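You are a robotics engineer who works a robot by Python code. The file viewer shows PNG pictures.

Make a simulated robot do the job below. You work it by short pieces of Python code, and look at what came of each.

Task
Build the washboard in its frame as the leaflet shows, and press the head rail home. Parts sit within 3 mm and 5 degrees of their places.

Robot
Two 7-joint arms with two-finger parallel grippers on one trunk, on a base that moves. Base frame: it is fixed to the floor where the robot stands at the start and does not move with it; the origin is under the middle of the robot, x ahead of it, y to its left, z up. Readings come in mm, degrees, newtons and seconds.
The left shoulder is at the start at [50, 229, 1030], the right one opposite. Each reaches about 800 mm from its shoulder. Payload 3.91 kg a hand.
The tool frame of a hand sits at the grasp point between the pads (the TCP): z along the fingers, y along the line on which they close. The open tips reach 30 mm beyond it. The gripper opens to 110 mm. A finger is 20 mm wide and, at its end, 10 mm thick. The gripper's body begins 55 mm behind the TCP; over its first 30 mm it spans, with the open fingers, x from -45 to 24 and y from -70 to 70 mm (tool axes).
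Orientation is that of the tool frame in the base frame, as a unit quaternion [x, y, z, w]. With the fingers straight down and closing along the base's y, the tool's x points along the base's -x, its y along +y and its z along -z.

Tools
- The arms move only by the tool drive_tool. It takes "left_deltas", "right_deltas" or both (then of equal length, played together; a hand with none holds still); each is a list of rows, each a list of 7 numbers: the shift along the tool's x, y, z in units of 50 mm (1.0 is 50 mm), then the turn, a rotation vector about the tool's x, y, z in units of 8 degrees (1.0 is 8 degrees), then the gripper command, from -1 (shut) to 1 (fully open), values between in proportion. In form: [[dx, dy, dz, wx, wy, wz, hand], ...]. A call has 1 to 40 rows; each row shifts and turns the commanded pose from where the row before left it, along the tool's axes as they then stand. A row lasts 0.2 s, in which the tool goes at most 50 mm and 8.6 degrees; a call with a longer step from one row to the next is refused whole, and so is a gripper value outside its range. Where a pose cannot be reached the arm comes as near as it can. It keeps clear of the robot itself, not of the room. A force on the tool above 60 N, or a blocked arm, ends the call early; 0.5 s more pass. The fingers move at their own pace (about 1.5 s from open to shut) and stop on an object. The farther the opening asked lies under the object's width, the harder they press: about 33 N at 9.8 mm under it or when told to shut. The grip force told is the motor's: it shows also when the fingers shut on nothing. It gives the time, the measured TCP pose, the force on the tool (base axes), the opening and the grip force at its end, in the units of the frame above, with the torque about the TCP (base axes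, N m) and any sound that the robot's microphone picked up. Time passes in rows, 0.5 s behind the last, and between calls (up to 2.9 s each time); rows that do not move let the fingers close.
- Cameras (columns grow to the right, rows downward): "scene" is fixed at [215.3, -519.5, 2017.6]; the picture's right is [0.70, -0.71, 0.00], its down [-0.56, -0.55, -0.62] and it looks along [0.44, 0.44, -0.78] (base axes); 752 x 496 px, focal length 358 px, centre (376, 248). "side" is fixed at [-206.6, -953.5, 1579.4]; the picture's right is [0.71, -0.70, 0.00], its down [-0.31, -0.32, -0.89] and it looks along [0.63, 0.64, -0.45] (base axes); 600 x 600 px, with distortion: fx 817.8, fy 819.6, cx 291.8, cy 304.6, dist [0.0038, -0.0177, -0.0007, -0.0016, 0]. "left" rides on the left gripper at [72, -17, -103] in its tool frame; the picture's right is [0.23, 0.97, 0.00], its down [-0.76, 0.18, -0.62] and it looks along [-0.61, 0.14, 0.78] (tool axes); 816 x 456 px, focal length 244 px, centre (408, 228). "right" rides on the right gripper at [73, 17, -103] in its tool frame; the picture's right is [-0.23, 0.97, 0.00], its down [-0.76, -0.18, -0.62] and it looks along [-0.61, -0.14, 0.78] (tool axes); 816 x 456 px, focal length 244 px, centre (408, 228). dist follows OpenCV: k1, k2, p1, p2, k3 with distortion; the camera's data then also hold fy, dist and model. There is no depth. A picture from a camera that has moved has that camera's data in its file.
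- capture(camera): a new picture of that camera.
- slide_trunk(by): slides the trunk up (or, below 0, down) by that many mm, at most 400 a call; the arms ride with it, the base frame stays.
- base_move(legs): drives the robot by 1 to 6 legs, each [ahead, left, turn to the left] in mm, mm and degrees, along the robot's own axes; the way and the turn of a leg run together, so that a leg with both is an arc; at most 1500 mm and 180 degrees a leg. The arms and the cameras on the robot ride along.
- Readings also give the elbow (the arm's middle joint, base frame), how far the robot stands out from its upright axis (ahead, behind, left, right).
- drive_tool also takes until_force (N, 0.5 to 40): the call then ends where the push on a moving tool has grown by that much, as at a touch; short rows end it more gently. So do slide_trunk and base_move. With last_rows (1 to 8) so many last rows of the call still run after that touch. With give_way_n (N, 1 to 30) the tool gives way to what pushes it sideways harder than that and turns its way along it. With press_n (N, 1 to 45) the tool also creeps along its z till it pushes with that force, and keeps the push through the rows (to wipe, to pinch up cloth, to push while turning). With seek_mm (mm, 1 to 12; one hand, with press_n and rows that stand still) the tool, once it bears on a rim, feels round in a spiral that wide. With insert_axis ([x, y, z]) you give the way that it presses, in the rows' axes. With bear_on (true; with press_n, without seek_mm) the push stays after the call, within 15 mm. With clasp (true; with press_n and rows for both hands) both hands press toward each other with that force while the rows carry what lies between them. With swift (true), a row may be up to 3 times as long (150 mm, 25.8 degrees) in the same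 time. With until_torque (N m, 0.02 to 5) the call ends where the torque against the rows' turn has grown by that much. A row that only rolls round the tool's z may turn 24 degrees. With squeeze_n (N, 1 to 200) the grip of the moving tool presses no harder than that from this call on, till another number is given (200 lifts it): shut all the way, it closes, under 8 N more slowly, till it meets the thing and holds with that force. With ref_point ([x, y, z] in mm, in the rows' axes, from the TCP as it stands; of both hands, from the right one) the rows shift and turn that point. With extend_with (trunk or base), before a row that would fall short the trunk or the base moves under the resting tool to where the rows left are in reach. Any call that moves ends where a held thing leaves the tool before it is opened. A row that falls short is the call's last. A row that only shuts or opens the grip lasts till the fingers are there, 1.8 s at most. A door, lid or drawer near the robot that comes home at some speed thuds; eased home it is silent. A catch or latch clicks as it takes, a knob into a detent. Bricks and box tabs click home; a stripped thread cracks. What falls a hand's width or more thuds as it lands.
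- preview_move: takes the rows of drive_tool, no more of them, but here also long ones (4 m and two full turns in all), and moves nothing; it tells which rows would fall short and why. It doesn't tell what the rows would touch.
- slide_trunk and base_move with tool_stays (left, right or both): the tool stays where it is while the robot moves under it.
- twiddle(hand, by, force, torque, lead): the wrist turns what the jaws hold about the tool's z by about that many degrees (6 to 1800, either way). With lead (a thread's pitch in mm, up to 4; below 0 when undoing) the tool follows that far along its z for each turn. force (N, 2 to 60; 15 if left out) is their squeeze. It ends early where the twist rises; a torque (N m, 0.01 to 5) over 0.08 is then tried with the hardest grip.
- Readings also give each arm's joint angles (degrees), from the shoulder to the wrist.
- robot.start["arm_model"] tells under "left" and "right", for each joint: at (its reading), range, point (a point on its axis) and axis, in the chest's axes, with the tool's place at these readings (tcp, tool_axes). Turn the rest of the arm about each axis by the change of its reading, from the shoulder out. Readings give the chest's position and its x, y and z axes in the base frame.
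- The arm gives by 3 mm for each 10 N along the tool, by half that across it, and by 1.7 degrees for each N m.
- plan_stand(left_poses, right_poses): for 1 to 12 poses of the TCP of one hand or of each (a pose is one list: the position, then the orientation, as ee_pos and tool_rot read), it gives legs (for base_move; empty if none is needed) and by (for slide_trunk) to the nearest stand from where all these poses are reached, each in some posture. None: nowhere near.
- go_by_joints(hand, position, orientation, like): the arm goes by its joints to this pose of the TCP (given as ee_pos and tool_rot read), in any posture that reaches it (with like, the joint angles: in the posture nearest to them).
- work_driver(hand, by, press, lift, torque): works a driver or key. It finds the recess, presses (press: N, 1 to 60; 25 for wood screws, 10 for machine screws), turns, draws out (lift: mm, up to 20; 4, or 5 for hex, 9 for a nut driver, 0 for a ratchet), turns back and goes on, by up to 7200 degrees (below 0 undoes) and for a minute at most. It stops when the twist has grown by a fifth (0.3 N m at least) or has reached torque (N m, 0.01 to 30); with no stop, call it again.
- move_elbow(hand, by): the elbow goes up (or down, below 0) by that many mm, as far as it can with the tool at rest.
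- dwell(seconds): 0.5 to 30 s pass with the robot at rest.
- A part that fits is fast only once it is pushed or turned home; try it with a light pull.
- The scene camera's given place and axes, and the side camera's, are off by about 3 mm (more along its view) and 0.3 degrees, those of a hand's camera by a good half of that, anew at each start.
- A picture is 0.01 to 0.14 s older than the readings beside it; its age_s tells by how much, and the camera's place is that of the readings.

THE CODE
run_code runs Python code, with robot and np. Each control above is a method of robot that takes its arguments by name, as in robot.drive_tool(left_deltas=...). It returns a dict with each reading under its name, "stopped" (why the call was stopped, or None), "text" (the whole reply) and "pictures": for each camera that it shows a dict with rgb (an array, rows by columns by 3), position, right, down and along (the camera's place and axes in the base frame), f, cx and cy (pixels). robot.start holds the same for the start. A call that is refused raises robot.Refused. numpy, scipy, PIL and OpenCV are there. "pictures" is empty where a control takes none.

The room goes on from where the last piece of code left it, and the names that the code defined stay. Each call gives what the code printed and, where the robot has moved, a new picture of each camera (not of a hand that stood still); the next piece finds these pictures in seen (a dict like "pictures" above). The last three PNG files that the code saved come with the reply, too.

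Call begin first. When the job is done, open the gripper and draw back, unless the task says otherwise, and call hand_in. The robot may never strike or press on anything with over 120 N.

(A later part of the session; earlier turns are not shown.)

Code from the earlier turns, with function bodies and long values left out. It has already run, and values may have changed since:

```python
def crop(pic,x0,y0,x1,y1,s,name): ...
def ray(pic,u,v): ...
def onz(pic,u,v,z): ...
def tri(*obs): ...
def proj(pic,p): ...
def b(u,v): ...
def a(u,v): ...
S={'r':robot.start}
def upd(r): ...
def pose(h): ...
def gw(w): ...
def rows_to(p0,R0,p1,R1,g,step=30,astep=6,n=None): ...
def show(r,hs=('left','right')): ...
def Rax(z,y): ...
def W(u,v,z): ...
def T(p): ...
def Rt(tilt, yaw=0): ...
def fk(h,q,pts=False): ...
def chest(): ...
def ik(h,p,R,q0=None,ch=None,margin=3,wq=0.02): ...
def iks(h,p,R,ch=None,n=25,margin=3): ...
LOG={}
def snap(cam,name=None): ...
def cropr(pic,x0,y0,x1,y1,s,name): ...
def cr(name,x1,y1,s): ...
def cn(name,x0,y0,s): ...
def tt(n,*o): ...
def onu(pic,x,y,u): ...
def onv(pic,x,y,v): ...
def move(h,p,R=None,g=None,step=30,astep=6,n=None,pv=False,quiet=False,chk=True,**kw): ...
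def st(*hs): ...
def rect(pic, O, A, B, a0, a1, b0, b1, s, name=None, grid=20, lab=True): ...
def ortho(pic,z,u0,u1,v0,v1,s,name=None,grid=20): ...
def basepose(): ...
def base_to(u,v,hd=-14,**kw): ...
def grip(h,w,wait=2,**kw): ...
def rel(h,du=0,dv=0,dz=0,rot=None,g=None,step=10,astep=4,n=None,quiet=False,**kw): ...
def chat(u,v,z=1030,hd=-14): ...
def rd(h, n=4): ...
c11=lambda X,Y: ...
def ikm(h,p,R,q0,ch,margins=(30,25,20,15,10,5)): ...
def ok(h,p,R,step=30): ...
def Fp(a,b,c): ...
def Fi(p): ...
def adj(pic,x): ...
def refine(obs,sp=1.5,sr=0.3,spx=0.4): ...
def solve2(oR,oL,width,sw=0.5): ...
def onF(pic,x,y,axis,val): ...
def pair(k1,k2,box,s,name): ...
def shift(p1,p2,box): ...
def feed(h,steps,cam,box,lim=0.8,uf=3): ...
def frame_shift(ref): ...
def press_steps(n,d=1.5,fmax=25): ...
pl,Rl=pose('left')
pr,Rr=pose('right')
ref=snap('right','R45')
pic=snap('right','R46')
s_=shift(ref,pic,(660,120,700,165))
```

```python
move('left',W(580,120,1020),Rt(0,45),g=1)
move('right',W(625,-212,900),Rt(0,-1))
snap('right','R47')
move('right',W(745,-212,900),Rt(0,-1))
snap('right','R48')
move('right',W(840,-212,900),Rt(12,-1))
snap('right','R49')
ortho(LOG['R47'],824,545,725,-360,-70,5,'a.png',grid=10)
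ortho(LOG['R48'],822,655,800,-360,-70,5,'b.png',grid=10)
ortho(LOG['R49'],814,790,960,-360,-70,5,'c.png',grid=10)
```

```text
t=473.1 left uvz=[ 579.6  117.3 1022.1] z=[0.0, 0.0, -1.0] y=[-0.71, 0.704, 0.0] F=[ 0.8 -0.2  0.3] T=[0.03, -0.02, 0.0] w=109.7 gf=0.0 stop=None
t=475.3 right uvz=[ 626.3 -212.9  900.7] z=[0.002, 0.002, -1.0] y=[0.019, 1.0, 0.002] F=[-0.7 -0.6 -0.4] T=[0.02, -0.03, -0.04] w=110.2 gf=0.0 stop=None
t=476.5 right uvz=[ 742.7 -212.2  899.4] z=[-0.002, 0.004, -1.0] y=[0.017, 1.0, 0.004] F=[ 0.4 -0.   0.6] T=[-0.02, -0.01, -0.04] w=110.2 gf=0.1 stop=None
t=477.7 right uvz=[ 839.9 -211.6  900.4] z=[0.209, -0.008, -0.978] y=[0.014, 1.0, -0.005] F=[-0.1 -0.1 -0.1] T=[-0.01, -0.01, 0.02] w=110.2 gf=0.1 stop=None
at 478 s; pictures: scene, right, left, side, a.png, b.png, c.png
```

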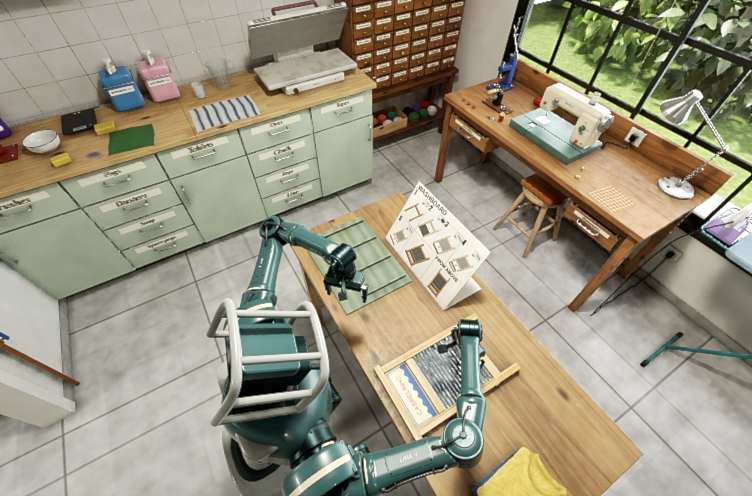

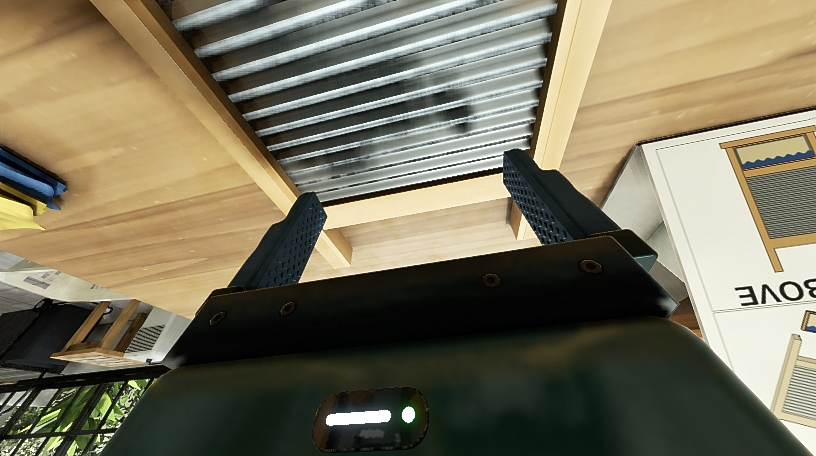

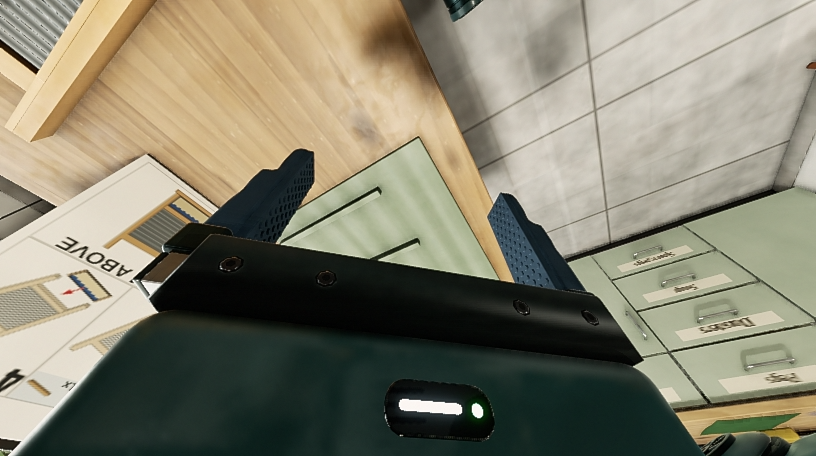

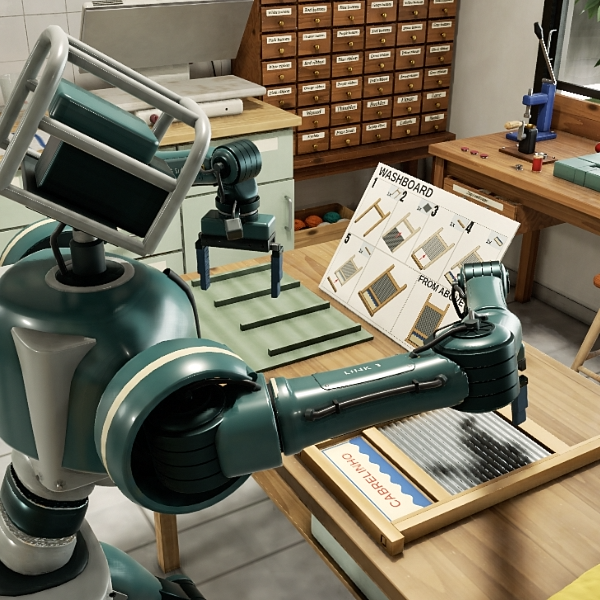

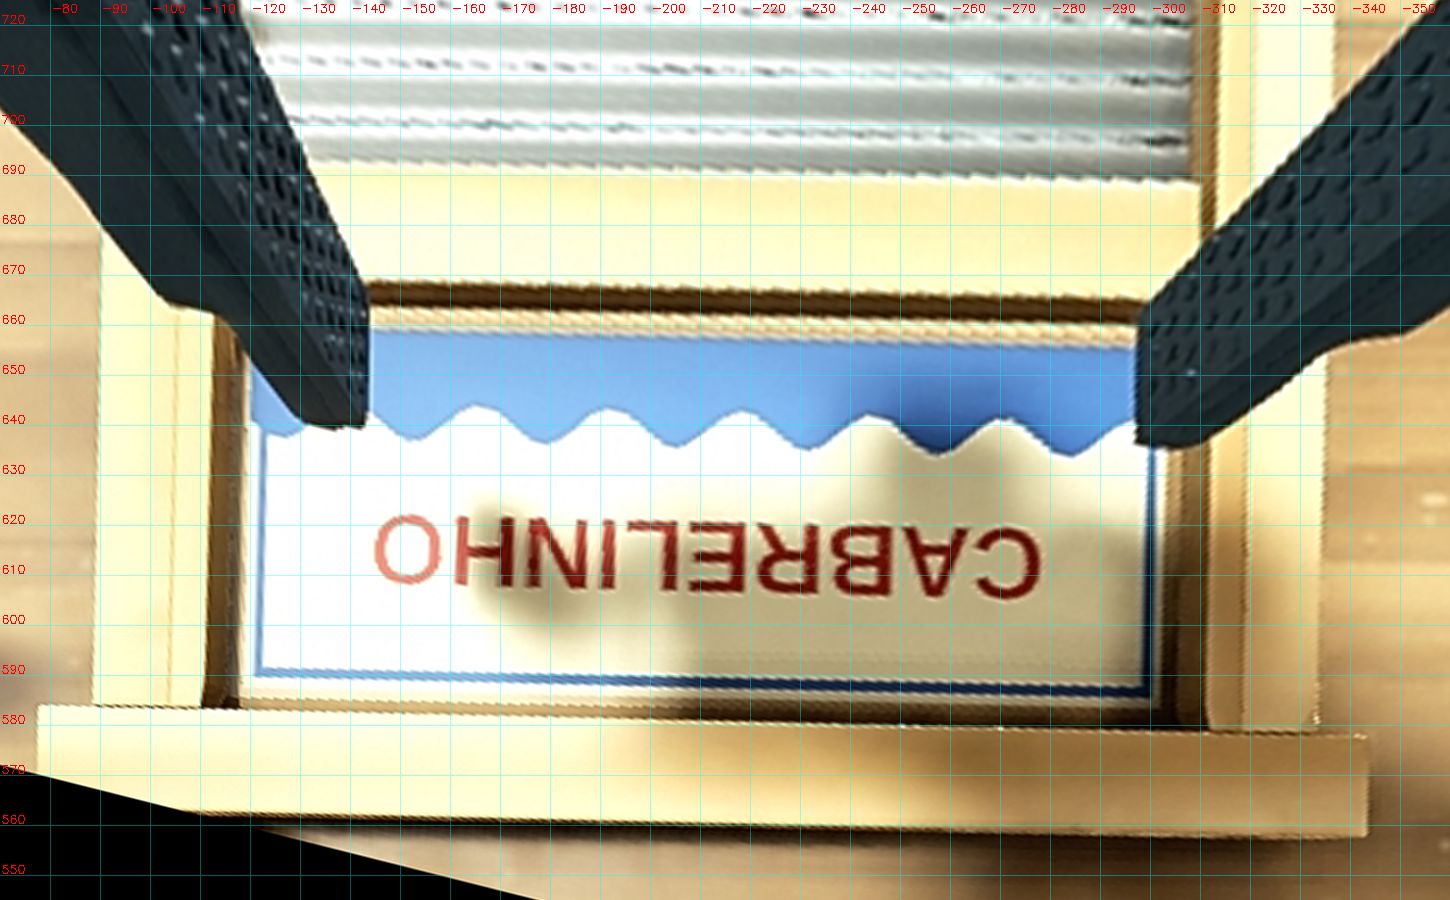

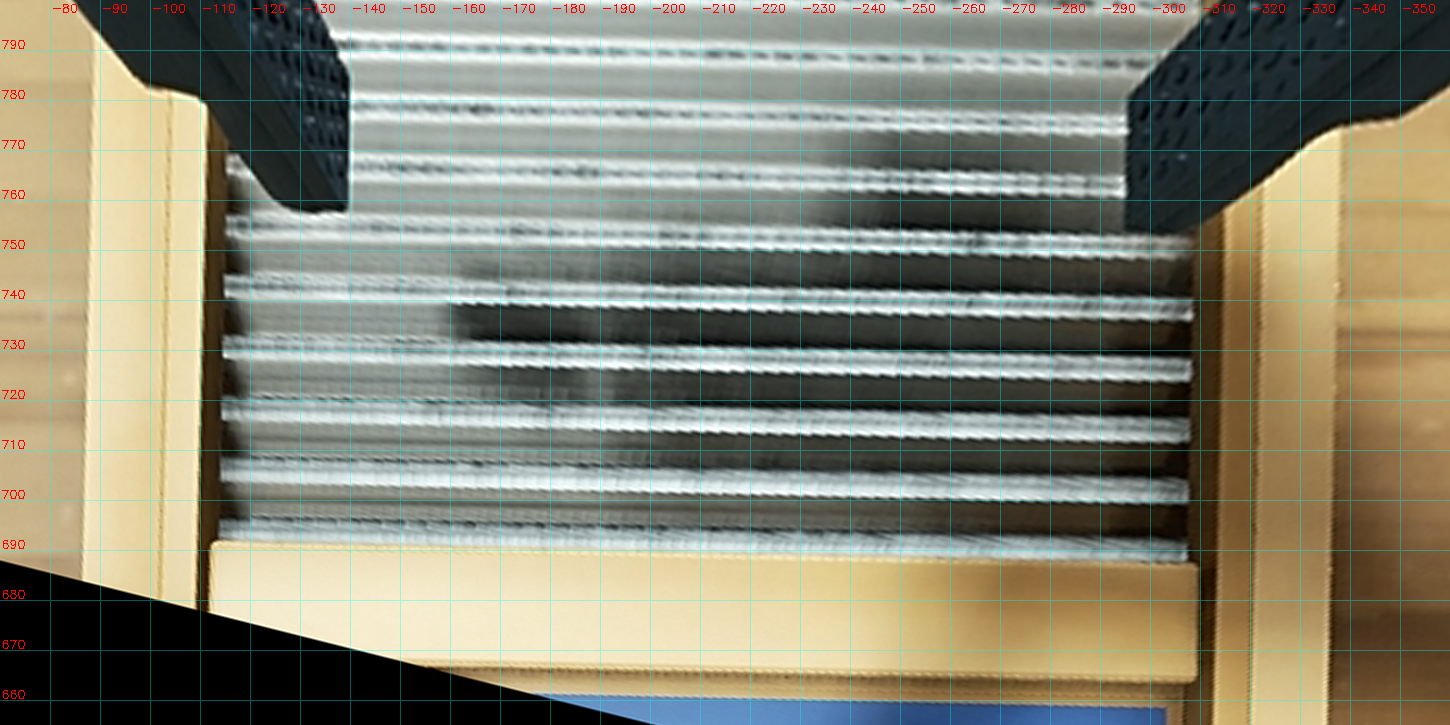

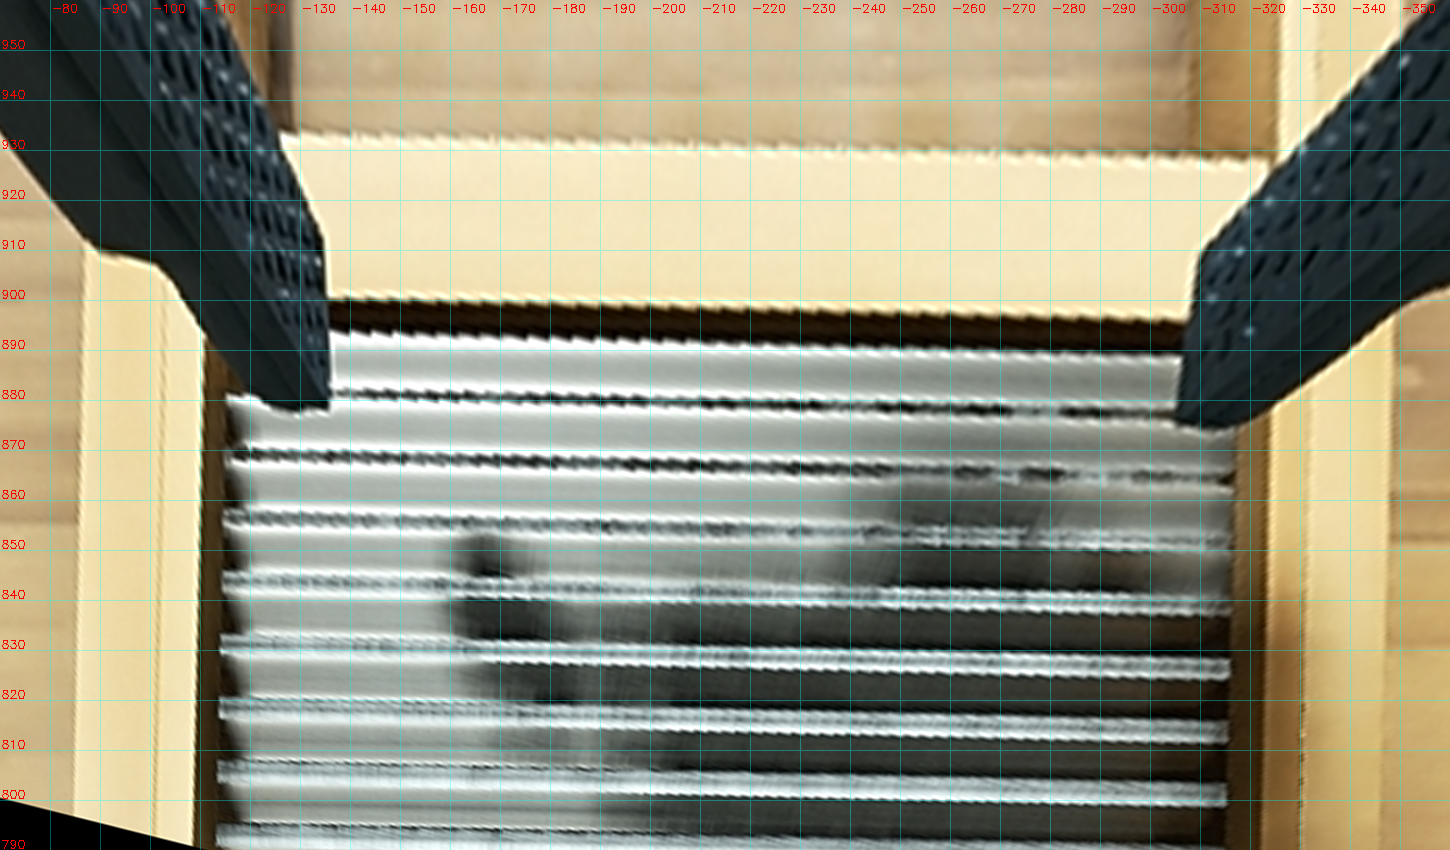

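```python
r=move('right',W(700,-330,1020),Rt(10,-10))
print(r['text'][:600] if isinstance(r,dict) else r)
r=move('right',W(600,-400,1060),Rt(0,-10))
print(r['text'][:900] if isinstance(r,dict) else r)
st()
```

```text
t=479.8 right uvz=[ 699.1 -330.3 1019.3] z=[0.172, -0.026, -0.985] y=[0.177, 0.984, 0.005] F=[-0.3 -0.6  1.1] T=[0.01, 0.04, 0.02] w=110.2 gf=0.2 stop=None
t: 479.8
left_ee_pos: [590.5, -26.7, 1021.9]
left_tool_rot: [-0.27, 0.963, 0.0, 0.001]
left_force: [0.2, 0.8, 0.2]
left_wrist_torque: [0.01, -0.01, 0.0]
left_grip_width: 109.7
left_grip_force: 0.2
left_joint angles: [102.6, 58.3, -76.5, 125.5, -70.1, 105.5, -64.4]
left_elbow: [541.9, 256.3, 1128.9]
right_ee_pos: [598.4, -489.6, 1019.3]
right_tool_rot: [0.209, 0.974, -0.016, 0.086]
right_force: [-0.4, -0.5, 1.1]
right_wrist_torque: [0.02, 0.04, 0.02]
right_grip_width: 110.2
right_grip_force: 0.2
right_joint angles: [117.0, 51.8, -100.6, 107.9, -80.1, 90.9, -114.4]
right_elbow: [333.7, -662.3, 1
t=481.2 right uvz=[ 602.2 -398.9 1059.7] z=[0.004, -0.002, -1.0] y=[0.176, 0.984, -0.001] F=[-0.3 -0.3  0.3] T=[-0.03, -0.02, 0.01] w=110.2 gf=0.0 stop=None
t: 481.2
left_ee_pos: [590.6, -26.6, 1021.8]
left_tool_rot: [-0.27, 0.963, 0.0, 0.001]
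left_force: [0.4, -0.7, -0.1]
left_wrist_torque: [0.01, -0.03, 0.02]
left_grip_width: 109.7
left_grip_force: 0.0
left_joint angles: [102.5, 58.3, -76.6, 125.5, -70.2, 105.4, -64.4]
left_elbow: [545.8, 256.9, 1127.1]
right_ee_pos: [487.8, -532.7, 1059.7]
right_tool_rot: [0.209, 0.978, -0.001, 0.002]
right_force: [-0.4, -0.2, 0.3]
right_wrist_torque: [-0.03, -0.01, 0.01]
right_grip_width: 110.2
right_grip_force: 0.0
right_joint angles: [124.8, 68.4, -96.8, 116.8, -66.7, 106.6, -118.3]
right_elbow: [248.1, -690.6, 1156.7]
right joints allow a turn about the tool's z of: [300.0, -50.0]
trunk travel left (down, up): [-303.0, 200.0]
robot x, y, heading: [211.1, -159.4, -13.7]
stands out: [401.0, 295.0, 545.0, 574.0]
chest position: [213.1, -158.3, 1082.9]
chest axes: [[0.9721, -0.2344, -0.0002], [0.2344, 0.9
t=481.2 left uvz=[ 579.5  117.1 1021.8] z=[0.002, 0.001, -1.0] y=[-0.711, 0.703, -0.001] F=[ 0.6 -0.6 -0.1] T=[0.02, -0.03, 0.02] w=109.7 gf=0.0 stop=None
t=481.2 right uvz=[ 602.2 -398.9 1059.7] z=[0.004, -0.002, -1.0] y=[0.176, 0.984, -0.001] F=[-0.3 -0.3  0.3] T=[-0.03, -0.02, 0.01] w=110.2 gf=0.0 stop=None
at 481 s; pictures: scene, right, side
```

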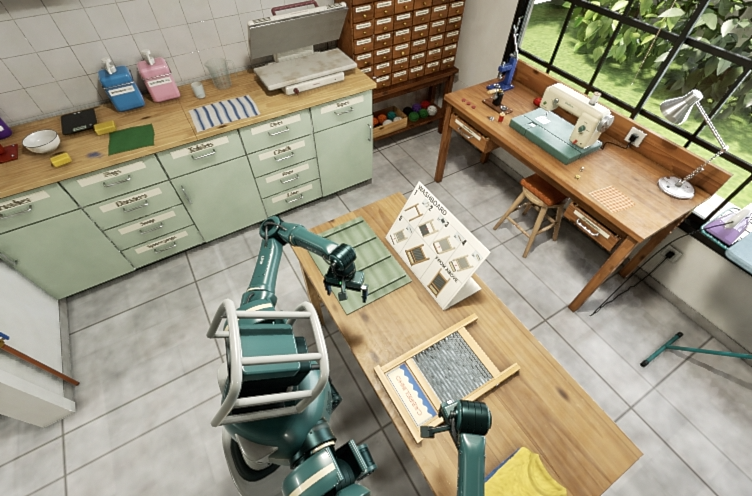

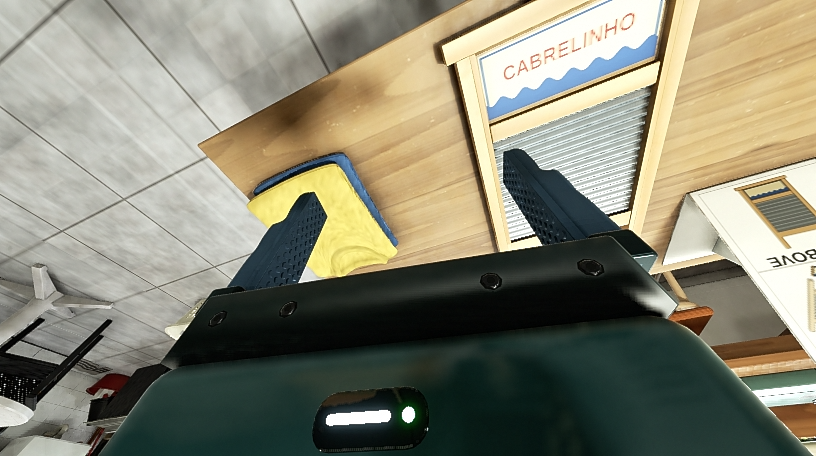

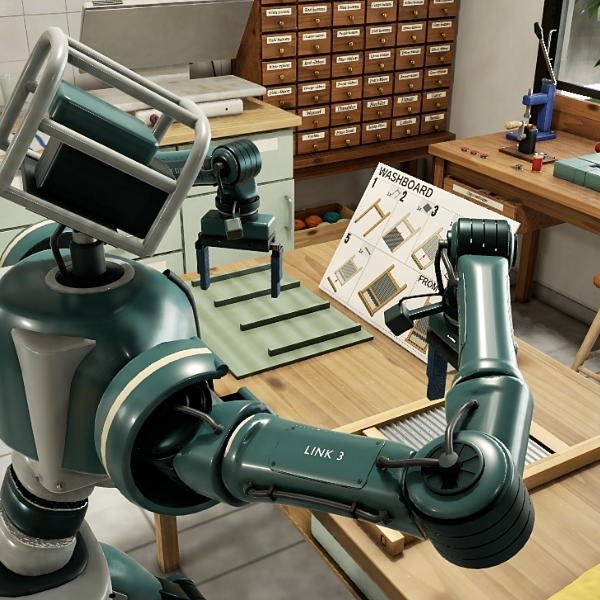

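Request:
hand_in()

```text
Handed in.
```

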